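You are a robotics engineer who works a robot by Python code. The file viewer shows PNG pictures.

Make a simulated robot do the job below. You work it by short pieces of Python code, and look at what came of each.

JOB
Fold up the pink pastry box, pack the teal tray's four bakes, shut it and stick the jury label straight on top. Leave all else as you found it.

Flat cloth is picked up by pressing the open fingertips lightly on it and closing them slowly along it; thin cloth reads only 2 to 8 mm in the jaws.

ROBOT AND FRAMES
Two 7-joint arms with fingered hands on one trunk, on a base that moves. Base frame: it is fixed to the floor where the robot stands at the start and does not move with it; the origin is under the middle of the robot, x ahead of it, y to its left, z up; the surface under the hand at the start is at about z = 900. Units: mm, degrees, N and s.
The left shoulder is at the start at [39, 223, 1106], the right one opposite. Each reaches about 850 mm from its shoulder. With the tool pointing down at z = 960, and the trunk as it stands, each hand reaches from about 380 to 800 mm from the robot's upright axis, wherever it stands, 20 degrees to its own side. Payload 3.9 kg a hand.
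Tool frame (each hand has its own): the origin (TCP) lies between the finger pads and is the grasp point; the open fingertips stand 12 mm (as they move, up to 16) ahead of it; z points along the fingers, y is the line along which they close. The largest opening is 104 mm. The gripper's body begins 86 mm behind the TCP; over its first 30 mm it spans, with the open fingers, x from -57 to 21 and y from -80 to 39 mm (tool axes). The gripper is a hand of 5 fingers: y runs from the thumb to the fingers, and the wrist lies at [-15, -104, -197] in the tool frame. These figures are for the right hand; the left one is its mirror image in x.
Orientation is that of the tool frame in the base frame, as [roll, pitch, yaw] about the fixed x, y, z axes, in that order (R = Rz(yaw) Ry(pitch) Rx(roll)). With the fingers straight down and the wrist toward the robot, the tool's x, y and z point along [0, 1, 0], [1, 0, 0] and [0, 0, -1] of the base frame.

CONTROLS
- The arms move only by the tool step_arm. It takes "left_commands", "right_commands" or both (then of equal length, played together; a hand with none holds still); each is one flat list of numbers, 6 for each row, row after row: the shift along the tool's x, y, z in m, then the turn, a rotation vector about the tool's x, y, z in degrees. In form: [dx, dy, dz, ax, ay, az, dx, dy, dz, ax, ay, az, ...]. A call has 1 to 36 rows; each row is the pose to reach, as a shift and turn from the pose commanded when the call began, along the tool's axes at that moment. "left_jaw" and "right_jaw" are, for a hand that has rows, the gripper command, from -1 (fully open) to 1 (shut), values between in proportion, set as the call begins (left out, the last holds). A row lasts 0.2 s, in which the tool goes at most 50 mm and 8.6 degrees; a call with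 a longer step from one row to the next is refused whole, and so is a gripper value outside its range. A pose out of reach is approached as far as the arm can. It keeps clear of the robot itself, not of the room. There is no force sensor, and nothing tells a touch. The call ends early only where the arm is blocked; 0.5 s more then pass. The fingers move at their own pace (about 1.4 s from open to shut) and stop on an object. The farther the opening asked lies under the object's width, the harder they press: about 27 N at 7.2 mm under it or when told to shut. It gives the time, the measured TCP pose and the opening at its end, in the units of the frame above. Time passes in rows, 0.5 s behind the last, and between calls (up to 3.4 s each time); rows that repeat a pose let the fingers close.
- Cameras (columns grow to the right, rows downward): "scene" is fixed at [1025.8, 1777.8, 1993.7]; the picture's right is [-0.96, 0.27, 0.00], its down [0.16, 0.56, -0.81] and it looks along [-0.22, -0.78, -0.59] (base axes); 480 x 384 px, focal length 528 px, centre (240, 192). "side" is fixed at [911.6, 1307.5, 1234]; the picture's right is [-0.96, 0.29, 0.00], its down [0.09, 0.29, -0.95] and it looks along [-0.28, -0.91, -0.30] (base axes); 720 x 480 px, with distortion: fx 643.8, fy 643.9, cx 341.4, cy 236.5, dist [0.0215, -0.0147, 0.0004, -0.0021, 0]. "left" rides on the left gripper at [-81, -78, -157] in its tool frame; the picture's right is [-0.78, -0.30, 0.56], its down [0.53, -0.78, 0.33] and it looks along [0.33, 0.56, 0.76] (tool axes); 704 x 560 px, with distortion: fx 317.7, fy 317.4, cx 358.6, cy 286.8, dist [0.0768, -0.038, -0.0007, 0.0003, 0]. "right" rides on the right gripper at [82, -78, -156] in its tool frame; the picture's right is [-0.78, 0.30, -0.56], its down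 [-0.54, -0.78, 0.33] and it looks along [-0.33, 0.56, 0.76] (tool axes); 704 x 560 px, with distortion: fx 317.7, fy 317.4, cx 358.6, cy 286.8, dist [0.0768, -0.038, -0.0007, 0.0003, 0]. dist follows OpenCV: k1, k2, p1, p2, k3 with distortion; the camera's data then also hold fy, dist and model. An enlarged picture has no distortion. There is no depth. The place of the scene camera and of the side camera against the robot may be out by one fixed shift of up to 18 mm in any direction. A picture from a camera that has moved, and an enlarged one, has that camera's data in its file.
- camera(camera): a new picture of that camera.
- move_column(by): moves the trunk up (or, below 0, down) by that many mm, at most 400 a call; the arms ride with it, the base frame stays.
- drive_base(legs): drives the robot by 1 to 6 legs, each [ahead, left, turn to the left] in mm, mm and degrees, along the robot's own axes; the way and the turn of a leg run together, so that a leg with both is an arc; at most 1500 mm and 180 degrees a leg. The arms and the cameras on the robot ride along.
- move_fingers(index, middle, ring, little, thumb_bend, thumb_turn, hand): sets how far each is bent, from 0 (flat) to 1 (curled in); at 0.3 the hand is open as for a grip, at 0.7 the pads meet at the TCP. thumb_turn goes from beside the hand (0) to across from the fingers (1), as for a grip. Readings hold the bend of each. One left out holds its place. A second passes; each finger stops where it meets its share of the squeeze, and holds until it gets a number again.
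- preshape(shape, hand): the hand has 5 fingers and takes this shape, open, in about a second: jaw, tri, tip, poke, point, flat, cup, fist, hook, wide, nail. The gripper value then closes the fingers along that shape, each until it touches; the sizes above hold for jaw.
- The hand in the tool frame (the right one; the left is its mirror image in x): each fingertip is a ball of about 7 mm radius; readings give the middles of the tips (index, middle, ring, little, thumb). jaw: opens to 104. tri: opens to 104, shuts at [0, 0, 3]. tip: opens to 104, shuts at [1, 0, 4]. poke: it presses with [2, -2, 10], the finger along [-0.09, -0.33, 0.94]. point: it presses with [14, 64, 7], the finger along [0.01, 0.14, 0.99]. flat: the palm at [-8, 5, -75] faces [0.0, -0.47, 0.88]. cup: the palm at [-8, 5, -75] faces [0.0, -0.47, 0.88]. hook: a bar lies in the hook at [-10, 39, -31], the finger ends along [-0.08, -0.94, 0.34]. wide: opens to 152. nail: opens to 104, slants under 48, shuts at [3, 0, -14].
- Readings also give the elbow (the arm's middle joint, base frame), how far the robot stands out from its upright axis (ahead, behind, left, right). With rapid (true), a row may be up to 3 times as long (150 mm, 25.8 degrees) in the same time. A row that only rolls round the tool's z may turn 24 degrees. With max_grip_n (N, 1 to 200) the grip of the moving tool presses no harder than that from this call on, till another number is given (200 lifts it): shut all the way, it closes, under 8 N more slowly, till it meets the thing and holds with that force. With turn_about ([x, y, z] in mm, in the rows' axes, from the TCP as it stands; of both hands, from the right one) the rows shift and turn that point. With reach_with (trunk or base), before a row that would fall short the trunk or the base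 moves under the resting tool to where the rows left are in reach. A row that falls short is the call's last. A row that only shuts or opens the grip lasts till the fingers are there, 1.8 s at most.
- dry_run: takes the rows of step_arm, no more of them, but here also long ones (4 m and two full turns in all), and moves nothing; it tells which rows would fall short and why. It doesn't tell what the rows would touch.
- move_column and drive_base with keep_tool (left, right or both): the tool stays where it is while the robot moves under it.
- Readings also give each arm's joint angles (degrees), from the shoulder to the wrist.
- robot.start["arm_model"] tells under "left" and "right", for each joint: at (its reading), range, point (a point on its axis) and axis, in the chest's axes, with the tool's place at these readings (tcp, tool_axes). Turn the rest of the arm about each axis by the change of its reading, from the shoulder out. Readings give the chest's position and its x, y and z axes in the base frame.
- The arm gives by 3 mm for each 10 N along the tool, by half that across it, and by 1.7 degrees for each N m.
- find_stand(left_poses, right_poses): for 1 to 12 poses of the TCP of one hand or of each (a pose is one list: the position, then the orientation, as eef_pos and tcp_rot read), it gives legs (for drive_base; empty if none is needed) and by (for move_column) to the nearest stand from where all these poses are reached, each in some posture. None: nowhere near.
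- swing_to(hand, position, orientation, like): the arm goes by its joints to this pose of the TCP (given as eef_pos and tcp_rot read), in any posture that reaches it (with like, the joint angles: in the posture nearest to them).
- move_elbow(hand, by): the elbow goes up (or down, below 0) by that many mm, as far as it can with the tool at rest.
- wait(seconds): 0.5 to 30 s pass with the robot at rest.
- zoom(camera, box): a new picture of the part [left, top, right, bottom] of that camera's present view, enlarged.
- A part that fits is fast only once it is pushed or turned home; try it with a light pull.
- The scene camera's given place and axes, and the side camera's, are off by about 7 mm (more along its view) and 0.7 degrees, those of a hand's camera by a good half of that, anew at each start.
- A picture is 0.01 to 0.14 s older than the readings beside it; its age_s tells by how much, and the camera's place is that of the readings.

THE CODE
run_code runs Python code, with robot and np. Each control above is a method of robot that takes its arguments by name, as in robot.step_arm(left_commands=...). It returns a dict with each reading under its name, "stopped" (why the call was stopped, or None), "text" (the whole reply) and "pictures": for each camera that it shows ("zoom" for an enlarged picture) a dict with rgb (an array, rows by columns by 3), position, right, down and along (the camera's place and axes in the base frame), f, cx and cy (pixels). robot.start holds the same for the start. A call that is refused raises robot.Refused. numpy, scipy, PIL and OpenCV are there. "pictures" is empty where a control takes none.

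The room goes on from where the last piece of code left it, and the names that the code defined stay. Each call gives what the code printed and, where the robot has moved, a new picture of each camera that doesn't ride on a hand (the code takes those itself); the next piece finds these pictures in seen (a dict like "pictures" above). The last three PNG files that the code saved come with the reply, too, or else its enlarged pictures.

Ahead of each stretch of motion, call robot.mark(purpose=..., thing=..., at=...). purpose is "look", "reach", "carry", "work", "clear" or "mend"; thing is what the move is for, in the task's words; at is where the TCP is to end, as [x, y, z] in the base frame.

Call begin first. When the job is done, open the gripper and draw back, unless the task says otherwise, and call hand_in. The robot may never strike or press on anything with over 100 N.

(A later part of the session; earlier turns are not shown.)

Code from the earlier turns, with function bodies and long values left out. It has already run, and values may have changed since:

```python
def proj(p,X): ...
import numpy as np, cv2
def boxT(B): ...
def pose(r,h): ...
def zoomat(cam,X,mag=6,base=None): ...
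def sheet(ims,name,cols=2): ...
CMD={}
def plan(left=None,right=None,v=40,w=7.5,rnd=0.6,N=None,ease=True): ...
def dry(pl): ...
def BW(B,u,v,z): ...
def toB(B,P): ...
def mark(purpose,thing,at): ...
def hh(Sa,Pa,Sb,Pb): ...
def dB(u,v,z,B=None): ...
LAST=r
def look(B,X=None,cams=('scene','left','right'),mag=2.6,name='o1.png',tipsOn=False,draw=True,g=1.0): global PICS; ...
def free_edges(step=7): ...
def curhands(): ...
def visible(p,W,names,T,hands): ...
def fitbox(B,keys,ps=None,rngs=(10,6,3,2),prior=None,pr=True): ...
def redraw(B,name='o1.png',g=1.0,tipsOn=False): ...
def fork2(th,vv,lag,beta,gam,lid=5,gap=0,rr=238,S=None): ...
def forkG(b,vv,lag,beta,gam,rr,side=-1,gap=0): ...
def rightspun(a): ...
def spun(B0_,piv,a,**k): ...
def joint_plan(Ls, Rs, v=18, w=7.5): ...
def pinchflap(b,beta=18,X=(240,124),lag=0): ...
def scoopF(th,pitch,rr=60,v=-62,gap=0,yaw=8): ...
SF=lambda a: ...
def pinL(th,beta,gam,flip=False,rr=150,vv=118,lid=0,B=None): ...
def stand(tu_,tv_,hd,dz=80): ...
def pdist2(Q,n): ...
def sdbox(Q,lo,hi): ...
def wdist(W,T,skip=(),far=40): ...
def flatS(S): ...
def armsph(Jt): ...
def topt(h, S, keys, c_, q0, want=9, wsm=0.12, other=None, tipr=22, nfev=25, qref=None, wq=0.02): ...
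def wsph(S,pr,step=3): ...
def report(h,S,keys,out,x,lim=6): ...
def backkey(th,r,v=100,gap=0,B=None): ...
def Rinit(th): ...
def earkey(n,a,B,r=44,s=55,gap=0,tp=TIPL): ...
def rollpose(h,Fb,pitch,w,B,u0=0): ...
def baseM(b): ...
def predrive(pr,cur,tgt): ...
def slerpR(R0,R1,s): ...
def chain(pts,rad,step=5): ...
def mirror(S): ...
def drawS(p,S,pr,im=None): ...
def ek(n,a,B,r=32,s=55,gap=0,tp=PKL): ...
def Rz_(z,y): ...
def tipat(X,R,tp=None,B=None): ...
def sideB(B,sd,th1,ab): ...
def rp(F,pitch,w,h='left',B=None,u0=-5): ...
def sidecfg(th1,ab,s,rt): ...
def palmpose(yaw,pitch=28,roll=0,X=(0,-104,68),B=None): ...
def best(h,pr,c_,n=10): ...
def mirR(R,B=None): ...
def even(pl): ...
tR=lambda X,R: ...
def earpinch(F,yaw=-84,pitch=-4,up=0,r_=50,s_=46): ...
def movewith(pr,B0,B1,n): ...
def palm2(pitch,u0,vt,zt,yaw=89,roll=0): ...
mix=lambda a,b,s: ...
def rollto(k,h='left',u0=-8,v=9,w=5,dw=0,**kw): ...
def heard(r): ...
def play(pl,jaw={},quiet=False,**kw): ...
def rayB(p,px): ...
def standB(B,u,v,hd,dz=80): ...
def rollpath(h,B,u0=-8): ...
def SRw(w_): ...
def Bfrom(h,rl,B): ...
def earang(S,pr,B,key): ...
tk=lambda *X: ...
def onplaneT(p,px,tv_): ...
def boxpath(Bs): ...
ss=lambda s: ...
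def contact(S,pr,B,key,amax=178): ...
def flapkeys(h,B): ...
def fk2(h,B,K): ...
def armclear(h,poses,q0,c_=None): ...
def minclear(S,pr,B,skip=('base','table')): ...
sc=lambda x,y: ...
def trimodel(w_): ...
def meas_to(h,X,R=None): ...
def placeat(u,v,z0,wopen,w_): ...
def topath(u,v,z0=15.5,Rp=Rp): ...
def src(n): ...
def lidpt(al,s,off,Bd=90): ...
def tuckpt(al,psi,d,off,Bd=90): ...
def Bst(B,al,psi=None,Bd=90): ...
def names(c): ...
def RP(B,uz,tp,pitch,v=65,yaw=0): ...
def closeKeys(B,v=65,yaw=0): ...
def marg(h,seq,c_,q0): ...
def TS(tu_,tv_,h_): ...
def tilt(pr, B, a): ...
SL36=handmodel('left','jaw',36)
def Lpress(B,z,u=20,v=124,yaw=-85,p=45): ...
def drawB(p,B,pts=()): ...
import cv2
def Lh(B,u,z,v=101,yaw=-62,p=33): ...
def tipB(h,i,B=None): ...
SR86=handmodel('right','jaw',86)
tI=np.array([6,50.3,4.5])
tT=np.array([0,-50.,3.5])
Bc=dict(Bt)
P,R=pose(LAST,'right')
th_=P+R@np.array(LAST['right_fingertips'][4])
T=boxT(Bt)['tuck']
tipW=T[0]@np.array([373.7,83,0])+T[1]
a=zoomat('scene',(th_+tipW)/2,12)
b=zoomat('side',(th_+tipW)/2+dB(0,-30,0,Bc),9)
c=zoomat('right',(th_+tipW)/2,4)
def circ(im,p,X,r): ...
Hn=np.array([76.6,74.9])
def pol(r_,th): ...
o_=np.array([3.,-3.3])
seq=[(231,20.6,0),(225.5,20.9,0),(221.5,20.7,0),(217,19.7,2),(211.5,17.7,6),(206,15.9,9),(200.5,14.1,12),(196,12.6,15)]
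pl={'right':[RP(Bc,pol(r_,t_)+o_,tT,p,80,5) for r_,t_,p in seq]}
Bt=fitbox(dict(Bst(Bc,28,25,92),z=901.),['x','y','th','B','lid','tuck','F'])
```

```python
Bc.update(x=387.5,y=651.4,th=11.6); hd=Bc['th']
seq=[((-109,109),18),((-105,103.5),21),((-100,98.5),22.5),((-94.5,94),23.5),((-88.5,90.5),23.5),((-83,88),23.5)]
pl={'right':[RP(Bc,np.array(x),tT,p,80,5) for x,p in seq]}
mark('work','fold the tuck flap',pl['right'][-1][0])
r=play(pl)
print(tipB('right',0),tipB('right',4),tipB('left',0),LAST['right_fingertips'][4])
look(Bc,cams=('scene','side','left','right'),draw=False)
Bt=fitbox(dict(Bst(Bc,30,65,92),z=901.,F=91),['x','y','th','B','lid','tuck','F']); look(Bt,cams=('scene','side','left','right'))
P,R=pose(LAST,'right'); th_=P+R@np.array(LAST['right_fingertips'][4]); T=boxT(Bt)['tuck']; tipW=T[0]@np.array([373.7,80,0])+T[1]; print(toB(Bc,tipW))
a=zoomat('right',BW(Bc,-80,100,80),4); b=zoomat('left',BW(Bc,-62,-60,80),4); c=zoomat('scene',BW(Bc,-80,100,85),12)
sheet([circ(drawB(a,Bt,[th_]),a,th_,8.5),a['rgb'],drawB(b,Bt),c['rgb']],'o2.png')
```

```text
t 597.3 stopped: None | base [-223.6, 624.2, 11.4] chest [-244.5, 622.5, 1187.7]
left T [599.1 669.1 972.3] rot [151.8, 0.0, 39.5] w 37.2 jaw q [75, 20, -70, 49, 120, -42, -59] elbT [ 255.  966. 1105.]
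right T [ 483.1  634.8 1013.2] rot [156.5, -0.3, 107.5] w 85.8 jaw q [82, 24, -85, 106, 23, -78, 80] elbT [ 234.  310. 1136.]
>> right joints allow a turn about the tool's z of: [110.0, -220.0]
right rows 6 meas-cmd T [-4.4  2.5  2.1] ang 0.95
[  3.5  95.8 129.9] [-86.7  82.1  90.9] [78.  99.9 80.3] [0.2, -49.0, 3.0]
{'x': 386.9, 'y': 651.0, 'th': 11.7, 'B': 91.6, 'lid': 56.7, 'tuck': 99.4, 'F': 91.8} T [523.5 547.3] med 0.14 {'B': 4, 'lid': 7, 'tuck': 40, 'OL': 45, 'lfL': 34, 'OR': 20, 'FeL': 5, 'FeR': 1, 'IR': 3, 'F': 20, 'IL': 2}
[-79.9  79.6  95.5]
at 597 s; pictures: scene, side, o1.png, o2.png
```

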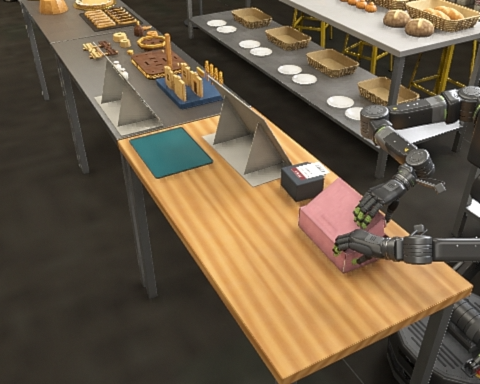

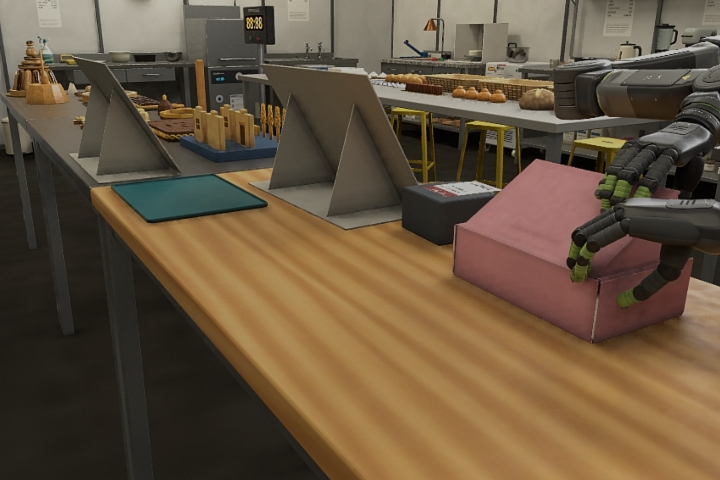

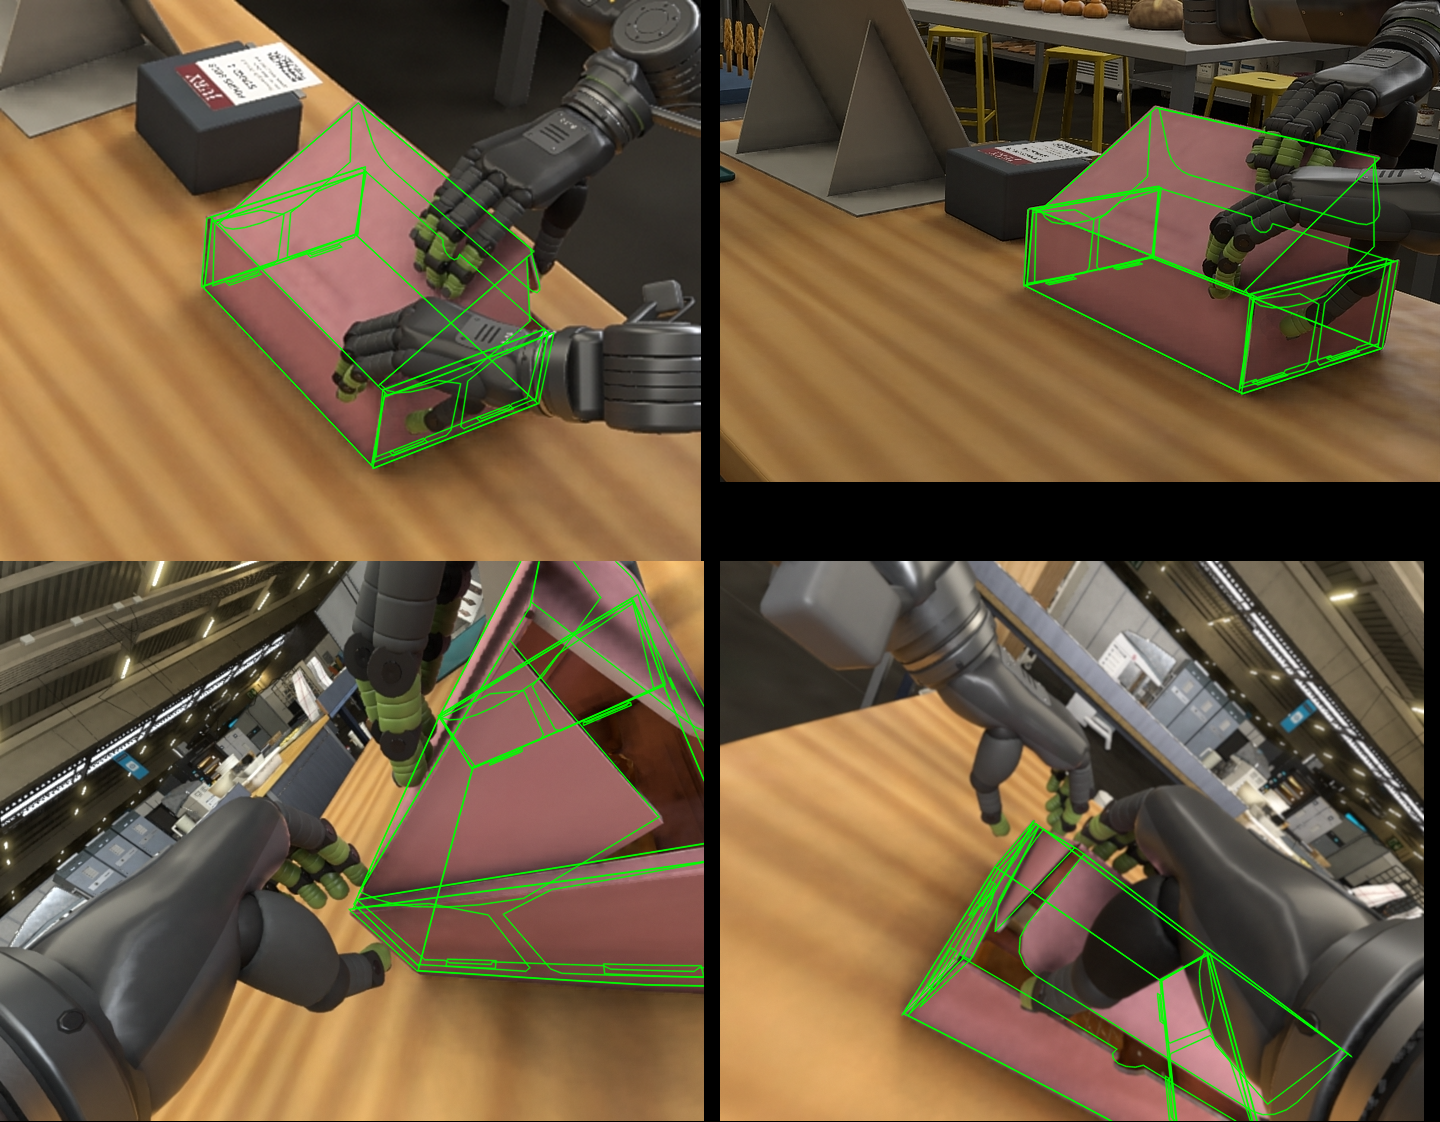

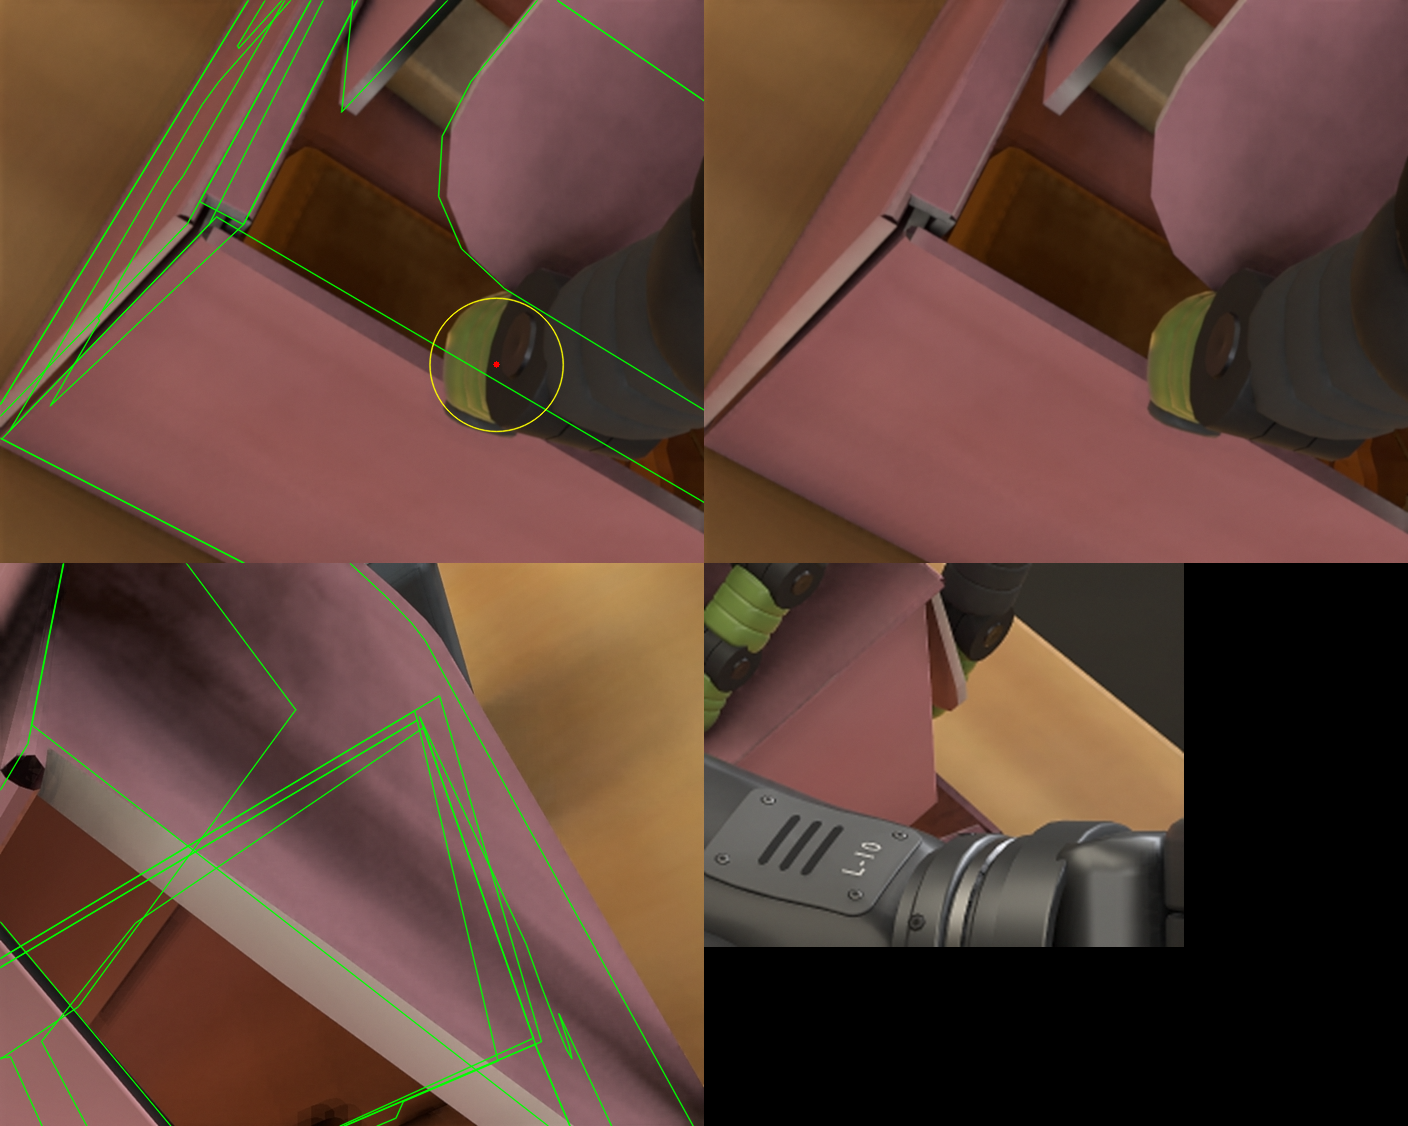

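```python
pl=plan(right=[RP(Bc,(-97,93),tT,26,80,5),RP(Bc,(-114,106),tT,24,80,5),RP(Bc,(-127,124),tT,18,80,5),RP(Bc,(-127,144),tT,10,80,5),RP(Bc,(-113,152),tT,5,80,5)],v=18,rnd=0.5)
print([toB(Bc,p[0]+p[1]@tT).round().tolist() for p in pl['right']])
mark('reach','face of the tuck flap',pl['right'][-1][0])
r=play(pl)
print(tipB('right',0),tipB('right',4),tipB('left',0),LAST['right_fingertips'][4])
look(Bc,cams=('scene','side','left','right'),draw=False)
Bt=fitbox(dict(Bst(Bc,30,22,92),z=901.,F=91),['x','y','th','B','lid','tuck','F']); look(Bt,cams=('scene','side','left','right'))
```

```text
[[-88.0, 80.0, 90.0], [-100.0, 80.0, 96.0], [-113.0, 80.0, 107.0], [-125.0, 80.0, 122.0], [-126.0, 80.0, 139.0], [-118.0, 80.0, 149.0], [-113.0, 80.0, 152.0]]
t 599.4 stopped: None | base [-223.7, 624.2, 11.4] chest [-244.5, 623.4, 1189.3]
left T [598.7 669.2 972.1] rot [151.8, 0.0, 39.5] w 37.0 jaw q [75, 20, -70, 49, 120, -42, -59] elbT [ 250.  964. 1109.]
right T [ 459.8  634.3 1061.3] rot [175.0, -0.4, 107.2] w 83.9 jaw q [89, 21, -76, 98, 50, -88, 67] elbT [ 242.  330. 1180.]
>> right joints allow a turn about the tool's z of: [120.0, -140.0]
right rows 7 meas-cmd T [-2.7  0.9  1.5] ang 0.72
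[-19.   95.2 161.7] [-115.2   80.5  153.8] [ 77.6 100.   80.1] [0.0, -49.5, 3.2]
{'x': 386.8, 'y': 651.2, 'th': 11.7, 'B': 91.6, 'lid': 57.1, 'tuck': 59.6, 'F': 90.8} T [523.4 547.5] med 0.07 {'F': 5, 'B': 4, 'tuck': 17, 'OL': 49, 'lfL': 23, 'OR': 21, 'FeL': 4, 'FeR': 5, 'IR': 7, 'lid': 1}
at 600 s; pictures: scene, side, o1.png
```

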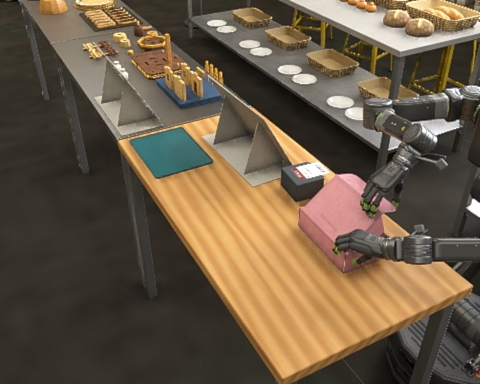

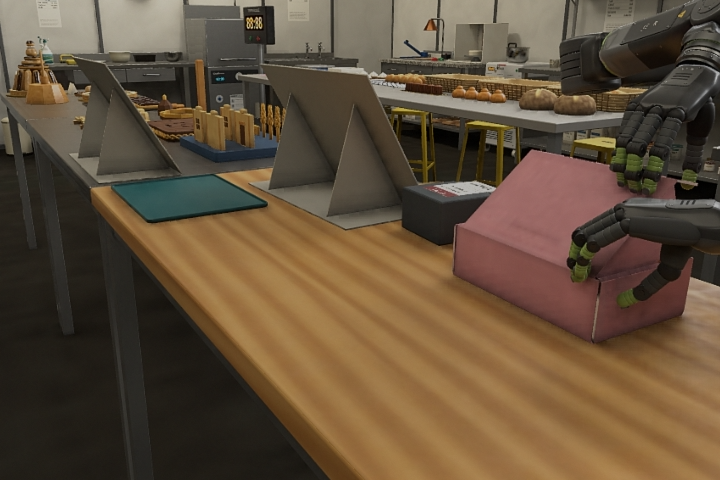

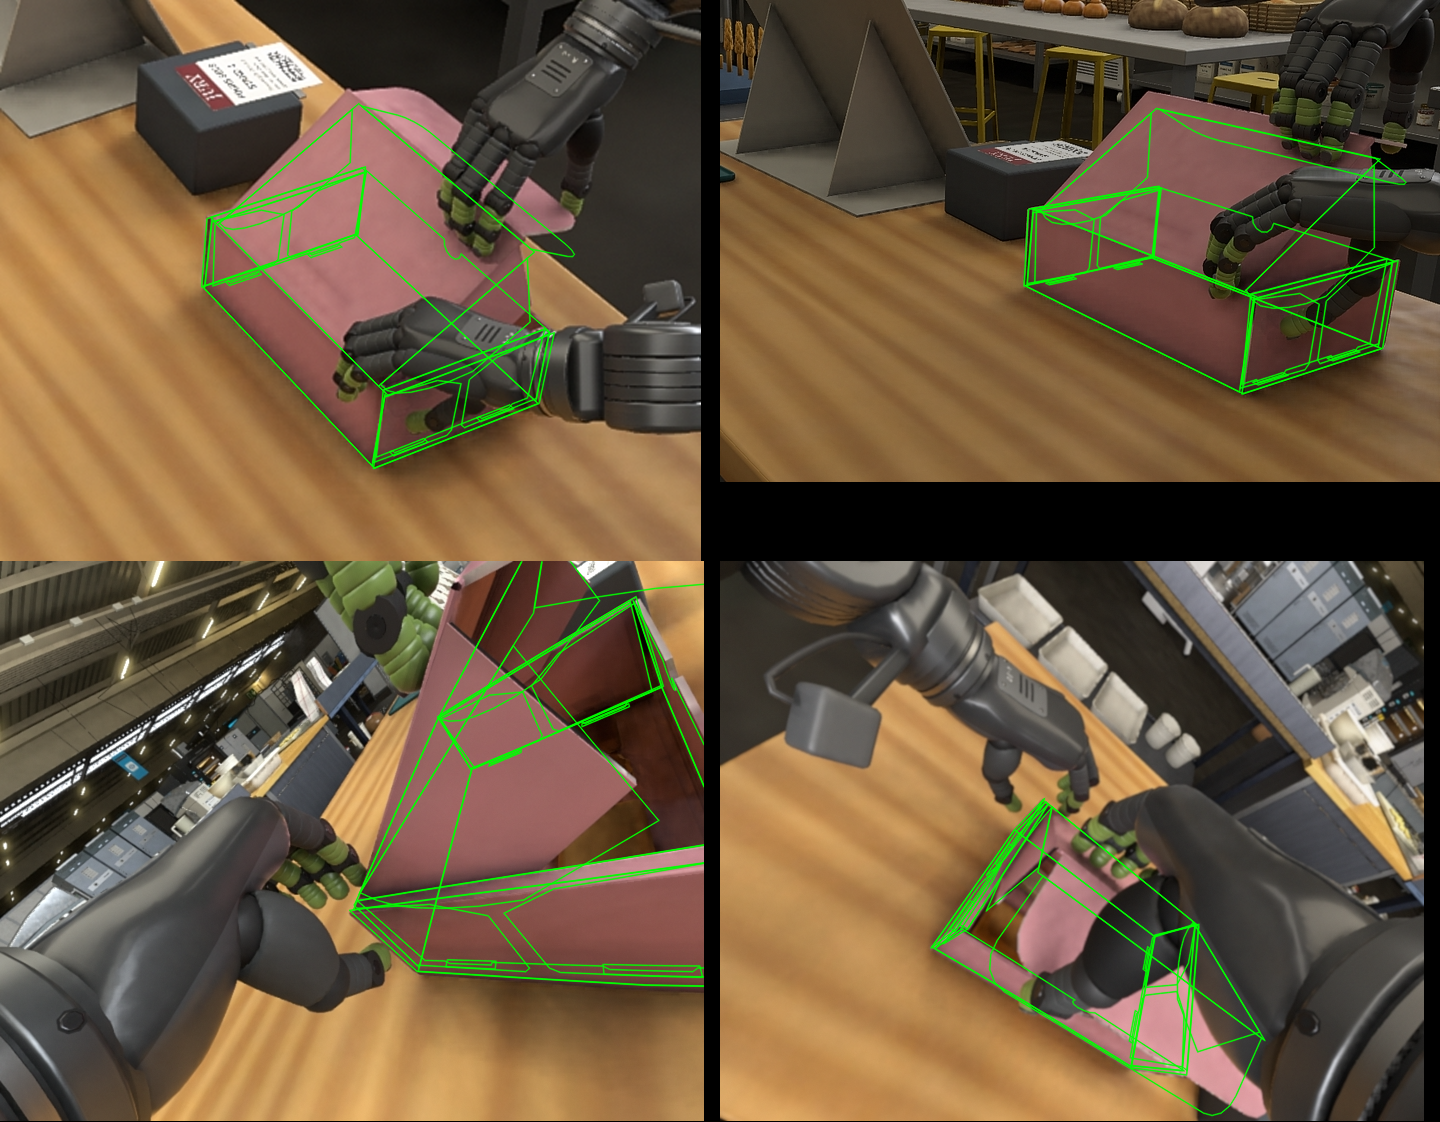

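```python
Bt=fitbox(dict(Bst(Bc,38,12,91.6),z=901.,F=91),['x','y','th','B','lid','tuck','F'],rngs=(14,10,6,3,2)); look(Bt,cams=('scene','side','left','right'))
P,R=pose(LAST,'right'); th_=P+R@np.array(LAST['right_fingertips'][4]); T=boxT(Bt)['tuck']; tipW=T[0]@np.array([373.7,80,0])+T[1]; print(toB(Bc,tipW),toB(Bc,th_))
a=zoomat('scene',th_,12); b=zoomat('side',th_+dB(0,-30,0,Bc),9); c=zoomat('right',th_,4)
sheet([circ(drawB(x,Bt,[th_]),x,th_,8.5) for x in(a,b,c)],'o2.png')
```

```text
{'x': 386.7, 'y': 650.9, 'th': 11.7, 'B': 91.6, 'lid': 50.8, 'tuck': 49.6, 'F': 91.1} T [523.2 547.2] med 0.17 {'F': 9, 'B': 4, 'lid': 8, 'tuck': 44, 'OL': 49, 'lfL': 40, 'OR': 30, 'FeL': 4, 'FeR': 5, 'IR': 7, 'lfR': 8}
[-110.8   79.5  156.2] [-115.2   80.5  153.8]
at 600 s; pictures: o1.png, o2.png
```

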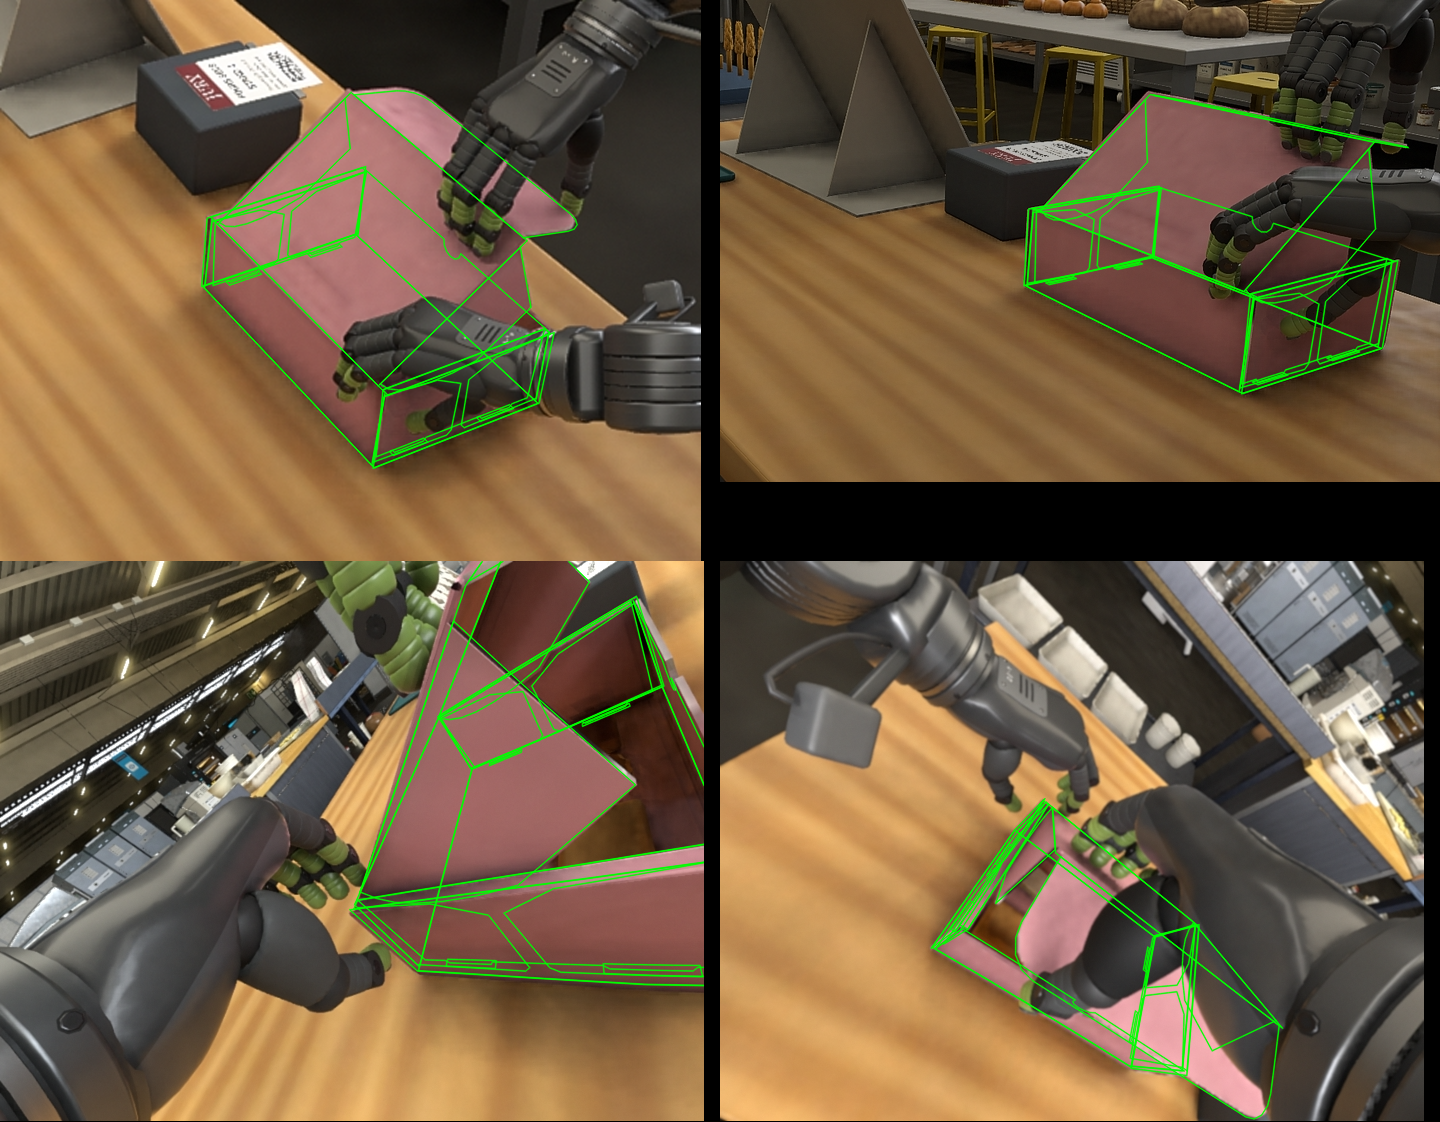

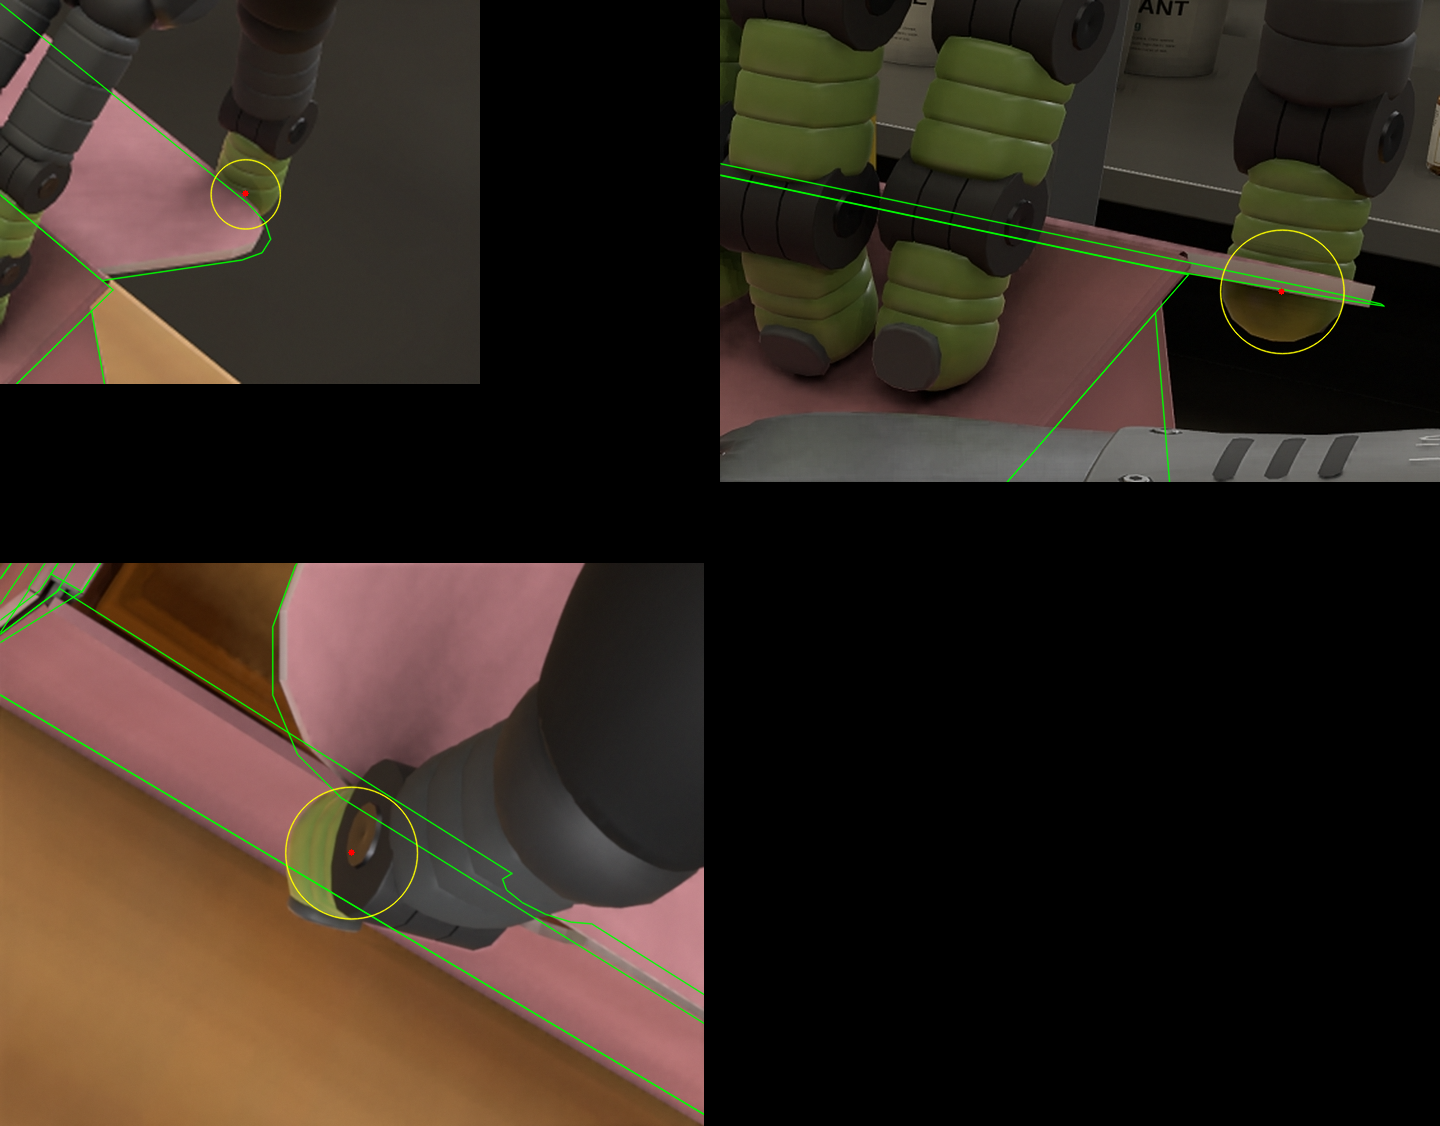

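```python
Bc.update(x=386.8,y=651.0,th=11.7,B=91.6); hd=Bc['th']
seq=[((-121,153),3),((-128,155),0),((-130,157),-4),((-129,158.5),-7.5)]
pl={'right':[RP(Bc,np.array(x),tT,p,80,5) for x,p in seq]}
print([toB(Bc,p[0]+p[1]@tI).round().tolist() for p in pl['right']])
mark('reach','face of the tuck flap',pl['right'][-1][0])
r=play(pl)
print(tipB('right',0),tipB('right',4),tipB('left',0),LAST['right_fingertips'][4])
look(Bc,cams=('scene','side','left','right'),draw=False)
Bt=fitbox(dict(Bst(Bc,30,13,91.6),z=901.,F=91),['x','y','th','B','lid','tuck','F'],rngs=(14,10,6,3,2)); look(Bt,cams=('scene','side','left','right'))
T=boxT(Bt)['tuck']; print(toB(Bc,T[0]@np.array([373.7,80,0])+T[1]))
```

```text
[[-22.0, 95.0, 157.0], [-29.0, 95.0, 154.0], [-31.0, 95.0, 149.0], [-31.0, 95.0, 144.0]]
t 600.8 stopped: None | base [-223.6, 624.2, 11.4] chest [-245.8, 622.5, 1189.8]
left T [598.7 669.  972.2] rot [151.8, -0.1, 39.5] w 36.7 jaw q [75, 20, -70, 49, 120, -42, -59] elbT [ 250.  964. 1109.]
right T [ 442.1  634.7 1055.7] rot [-172.1, -0.2, 107.1] w 86.4 jaw q [90, 18, -73, 90, 62, -93, 61] elbT [ 248.  346. 1185.]
>> right joints allow a turn about the tool's z of: [100.0, -120.0]
right rows 4 meas-cmd T [-4.   1.3  0.3] ang 0.6
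[-36.   96.3 145.2] [-134.6   81.1  159.9] [78.6 99.9 80.2] [0.4, -51.7, 2.9]
{'x': 386.5, 'y': 650.5, 'th': 11.8, 'B': 91.7, 'lid': 59.4, 'tuck': 41.9, 'F': 91.8} T [522.9 546.9] med 0.11 {'F': 5, 'B': 4, 'lid': 9, 'tuck': 50, 'OL': 49, 'lfL': 31, 'OR': 23, 'FeL': 5, 'FeR': 6, 'IR': 9, 'lfR': 1}
[-123.    79.3  135.6]
at 601 s; pictures: scene, side, o1.png
```

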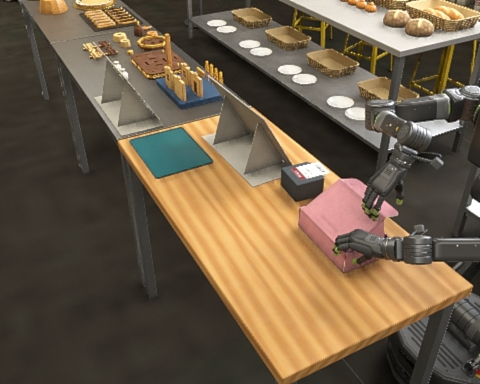

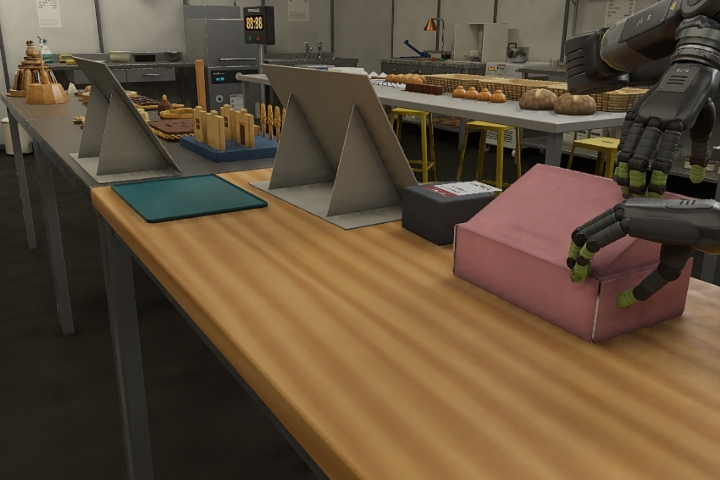

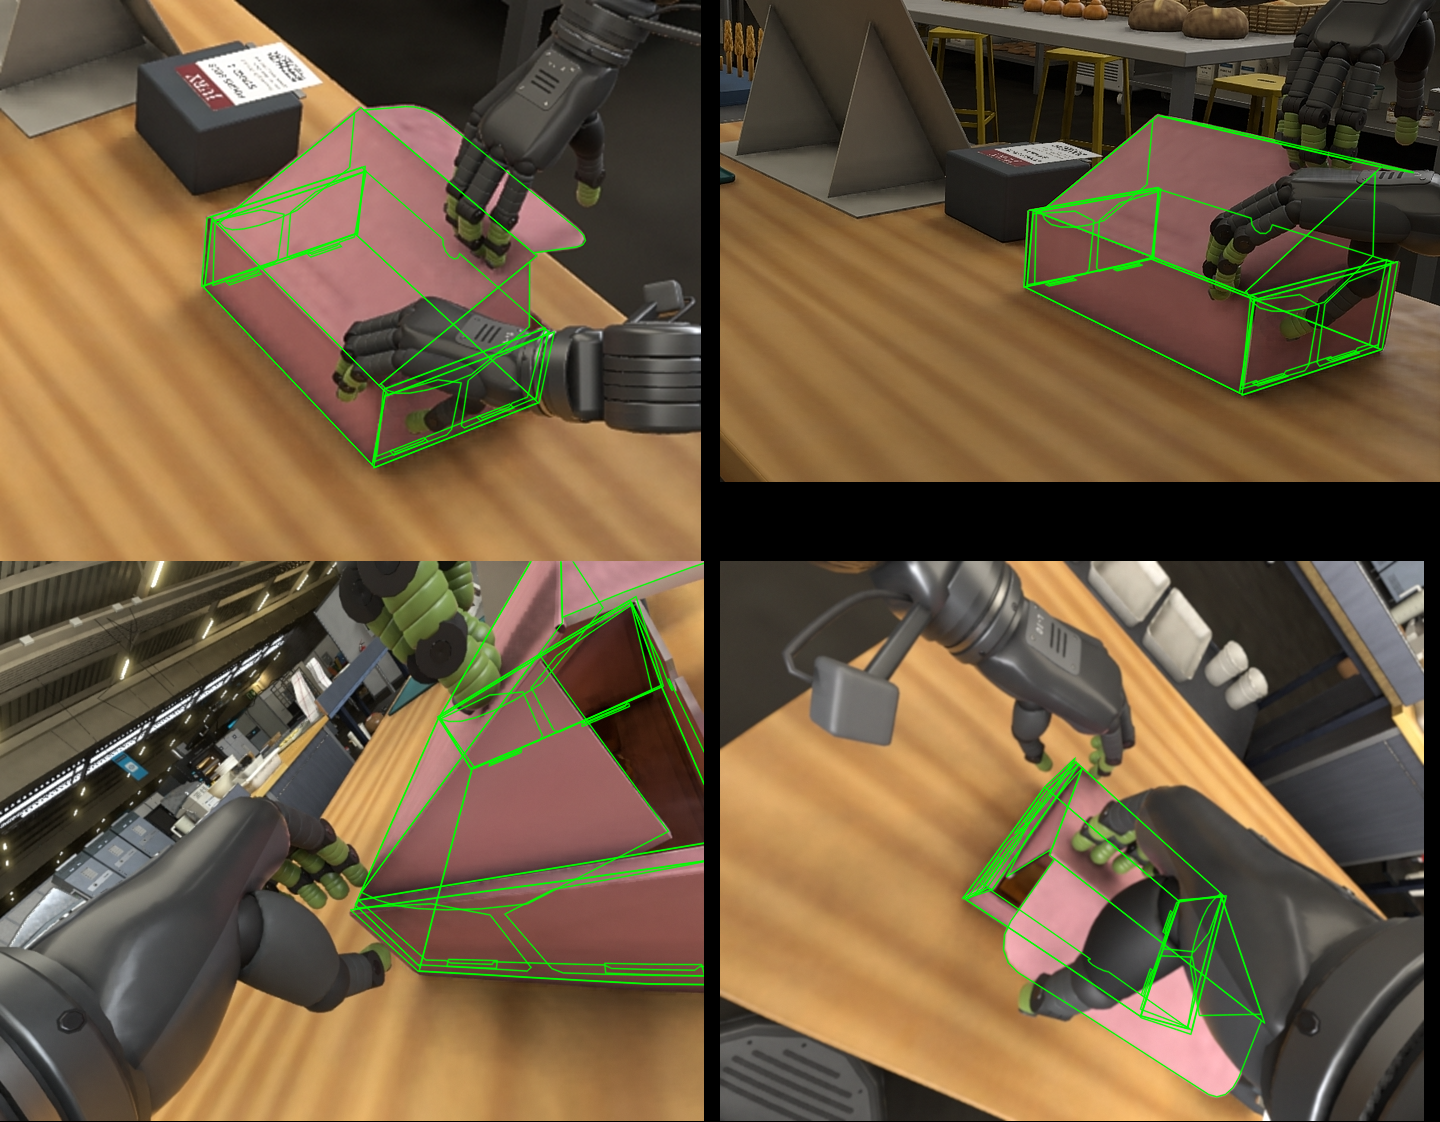

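```python
Bc.update(x=386.7,y=650.8,th=11.75,B=91.7); hd=Bc['th']
pts=[((-119,152.5),-3),((-109,148.5),1)]
for al,psi,d,p,o in[(28.9,15,51,4,(4,-2.3)),(28.7,24,50,6,(4,-2.5)),(28.5,34,49,8,(4.3,-2.8)),(28.5,44,48,9,(4.7,-3)),(28.5,53,47,9.5,(5,-3)),(28.5,62,46,9.5,(5.5,-3)),(28.5,70,45,9.5,(5.8,-3)),(28.3,76,44.5,9,(6,-3)),(28,78.5,44,9,(6,-3))]:
    pts.append((tuckpt(al,psi,d,9.3,91.7)+np.array(o),p))
pl={'right':[RP(Bc,np.array(x),tT,p,80,5) for x,p in pts]}
print([(toB(Bc,p[0]+p[1]@tT).round().tolist(),minclear(SR86,p,Bst(Bc,28.5,90,91.7),skip=('tuck',))[1],hh(SL36,CMD['left'],SR86,p)[0]) for p in pl['right']])
mark('work','tuck the flap into the box',pl['right'][-1][0])
r=play(pl)
print(tipB('right',0),tipB('right',4),tuckpt(28,78.5,44,9.3,91.7),tipB('left',0),LAST['right_fingertips'][4])
look(Bc,cams=('scene','side','left','right'),draw=False)
Bt=fitbox(dict(Bst(Bc,27,77,91.6),z=901.,F=91),['x','y','th','B','lid','tuck','F'],rngs=(14,10,6,3,2)); look(Bt,cams=('scene','side','left','right'))
T=boxT(Bt)['tuck']; print(toB(Bc,T[0]@np.array([373.7,80,0])+T[1]))
```

```text
[([-119.0, 80.0, 152.0], 6.6, 68.5), ([-109.0, 80.0, 148.0], 14.2, 59.3), ([-105.0, 80.0, 143.0], 15.5, 56.4), ([-103.0, 80.0, 135.0], 12.1, 55.9), ([-100.0, 80.0, 126.0], 9.2, 54.6), ([-94.0, 80.0, 119.0], 6.8, 50.2), ([-89.0, 80.0, 113.0], 5.5, 45.4), ([-82.0, 80.0, 109.0], 4.8, 39.7), ([-76.0, 80.0, 106.0], 4.3, 34.4), ([-72.0, 80.0, 104.0], -0.5, 30.6), ([-71.0, 80.0, 103.0], -2.1, 29.2)]
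t 603.5 stopped: None | base [-223.7, 624.2, 11.4] chest [-245.2, 622.2, 1188.5]
left T [598.6 668.8 972.1] rot [152.0, -0.1, 39.5] w 37.3 jaw q [75, 20, -70, 49, 120, -42, -59] elbT [ 254.  966. 1104.]
right T [ 499.2  633.8 1014.5] rot [171.4, -0.3, 107.5] w 86.6 jaw q [85, 20, -79, 92, 42, -79, 66] elbT [ 241.  336. 1153.]
>> right joints allow a turn about the tool's z of: [110.0, -120.0]
right rows 11 meas-cmd T [-3.9  1.9  0.3] ang 0.9
[ 24.5  97.3 118. ] [-76.4  81.5 103.9] [-76.6 106. ] [78.7 99.8 80. ] [0.4, -51.7, 2.9]
{'x': 386.4, 'y': 650.4, 'th': 11.7, 'B': 91.9, 'lid': 60.8, 'tuck': 108.2, 'F': 92.8} T [522.8 546.8] med 0.25 {'B': 4, 'lid': 8, 'OL': 54, 'lfL': 28, 'OR': 20, 'tuck': 30, 'FeL': 5, 'FeR': 2, 'F': 22, 'IL': 1, 'IR': 1}
[-71.   79.7  81.1]
at 604 s; pictures: scene, side, o1.png
```

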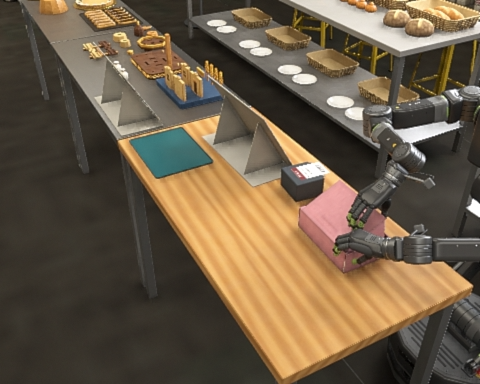

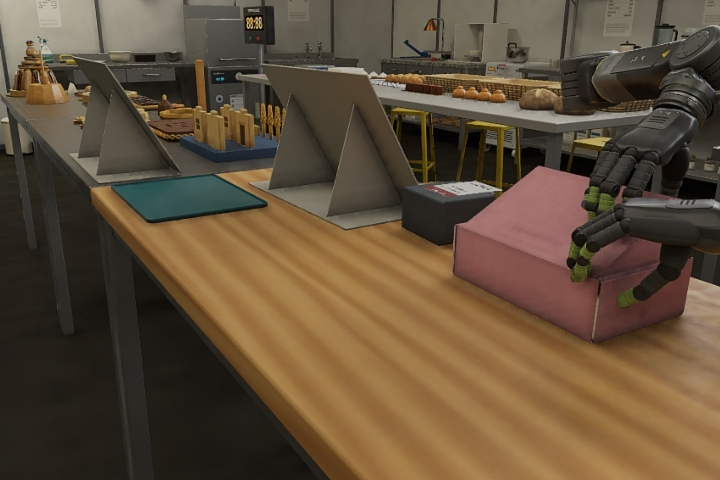

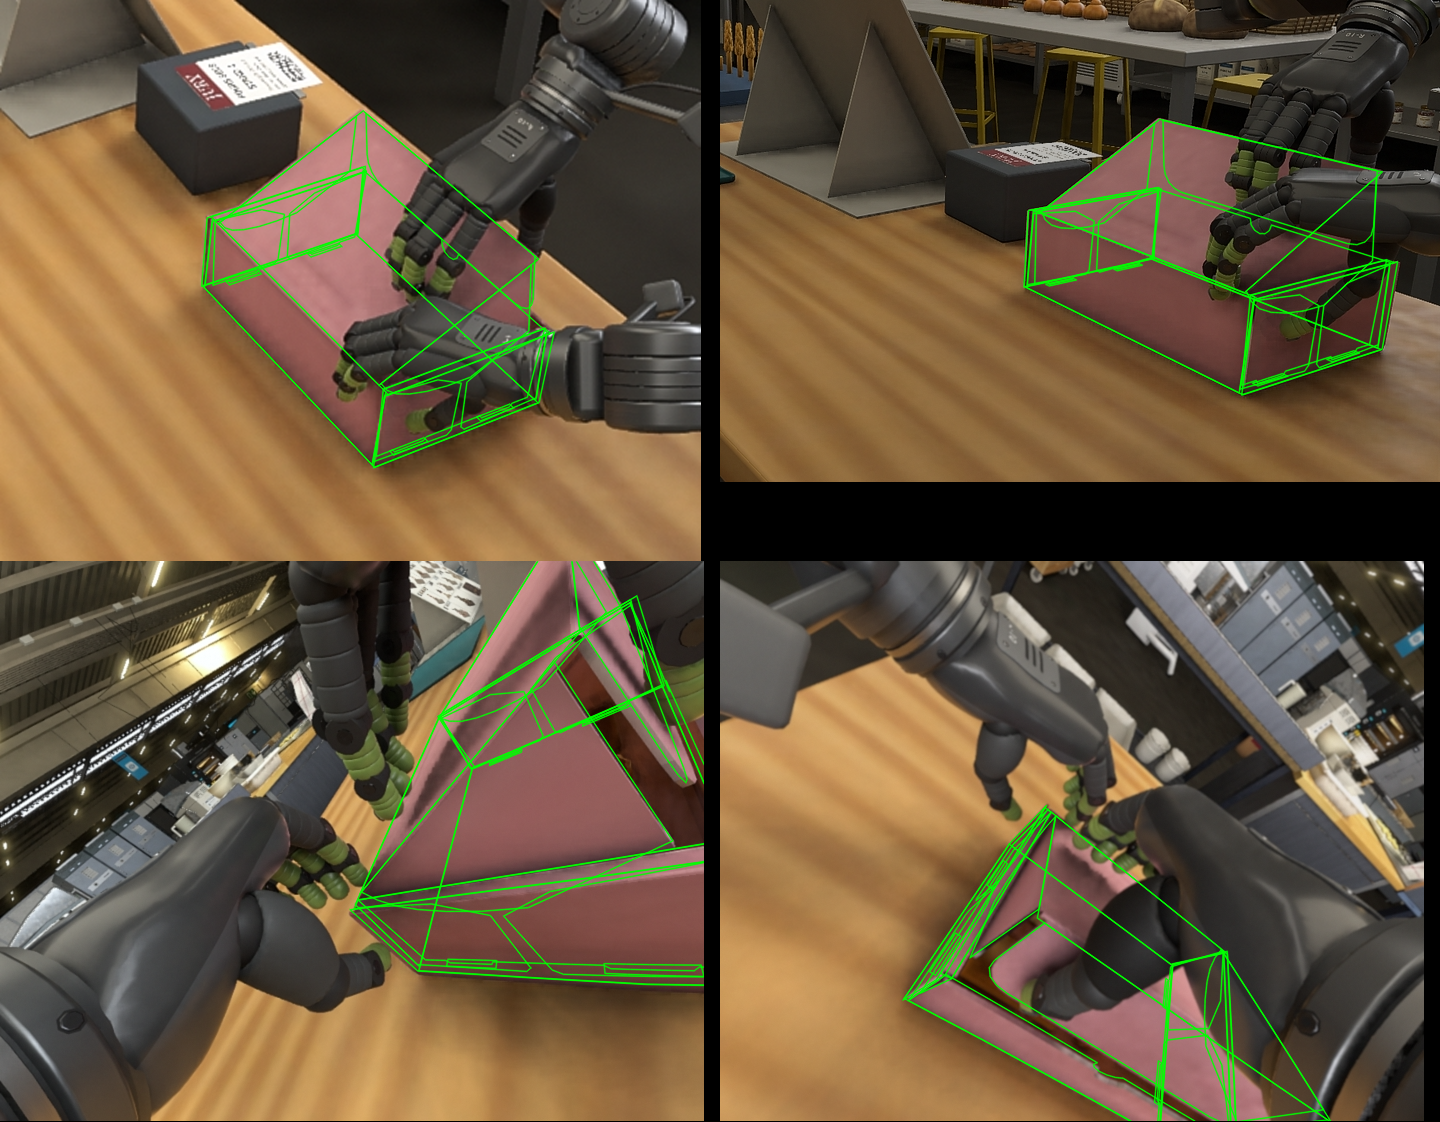

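```python
a=zoomat('right',BW(Bc,-75,40,77),5); b=zoomat('right',BW(Bc,-75,100,77),5); print(toB(Bc,a['position']))
sheet([a['rgb'],b['rgb'],drawB(a,Bt),drawB(b,Bt)],'o2.png')
# profile across the wall at several v: colour along u at z=75
for v_ in(45,55,-25):
    p=zoomat('right',BW(Bc,-75,v_,76),6); row=[]
    for u_ in np.arange(-84,-62,1.):
        uv=np.ravel(proj(p,BW(Bc,u_,v_,75))); row.append(int(p['rgb'][int(uv[1]),int(uv[0])][2]))
    print(v_,dict(zip(range(-84,-62),row)))
```

```text
[-131.2  152.   263.7]
45 {-84: 105, -83: 105, -82: 107, -81: 109, -80: 71, -79: 72, -78: 65, -77: 23, -76: 24, -75: 18, -74: 20, -73: 19, -72: 17, -71: 13, -70: 32, -69: 98, -68: 102, -67: 110, -66: 40, -65: 17, -64: 38, -63: 57}
55 {-84: 110, -83: 113, -82: 114, -81: 116, -80: 78, -79: 73, -78: 74, -77: 24, -76: 24, -75: 17, -74: 6, -73: 11, -72: 9, -71: 9, -70: 17, -69: 101, -68: 42, -67: 44, -66: 44, -65: 46, -64: 56, -63: 59}
-25 {-84: 92, -83: 92, -82: 93, -81: 97, -80: 101, -79: 101, -78: 24, -77: 20, -76: 16, -75: 15, -74: 14, -73: 14, -72: 11, -71: 14, -70: 84, -69: 86, -68: 89, -67: 92, -66: 96, -65: 95, -64: 93, -63: 93}
at 604 s; pictures: o2.png
```

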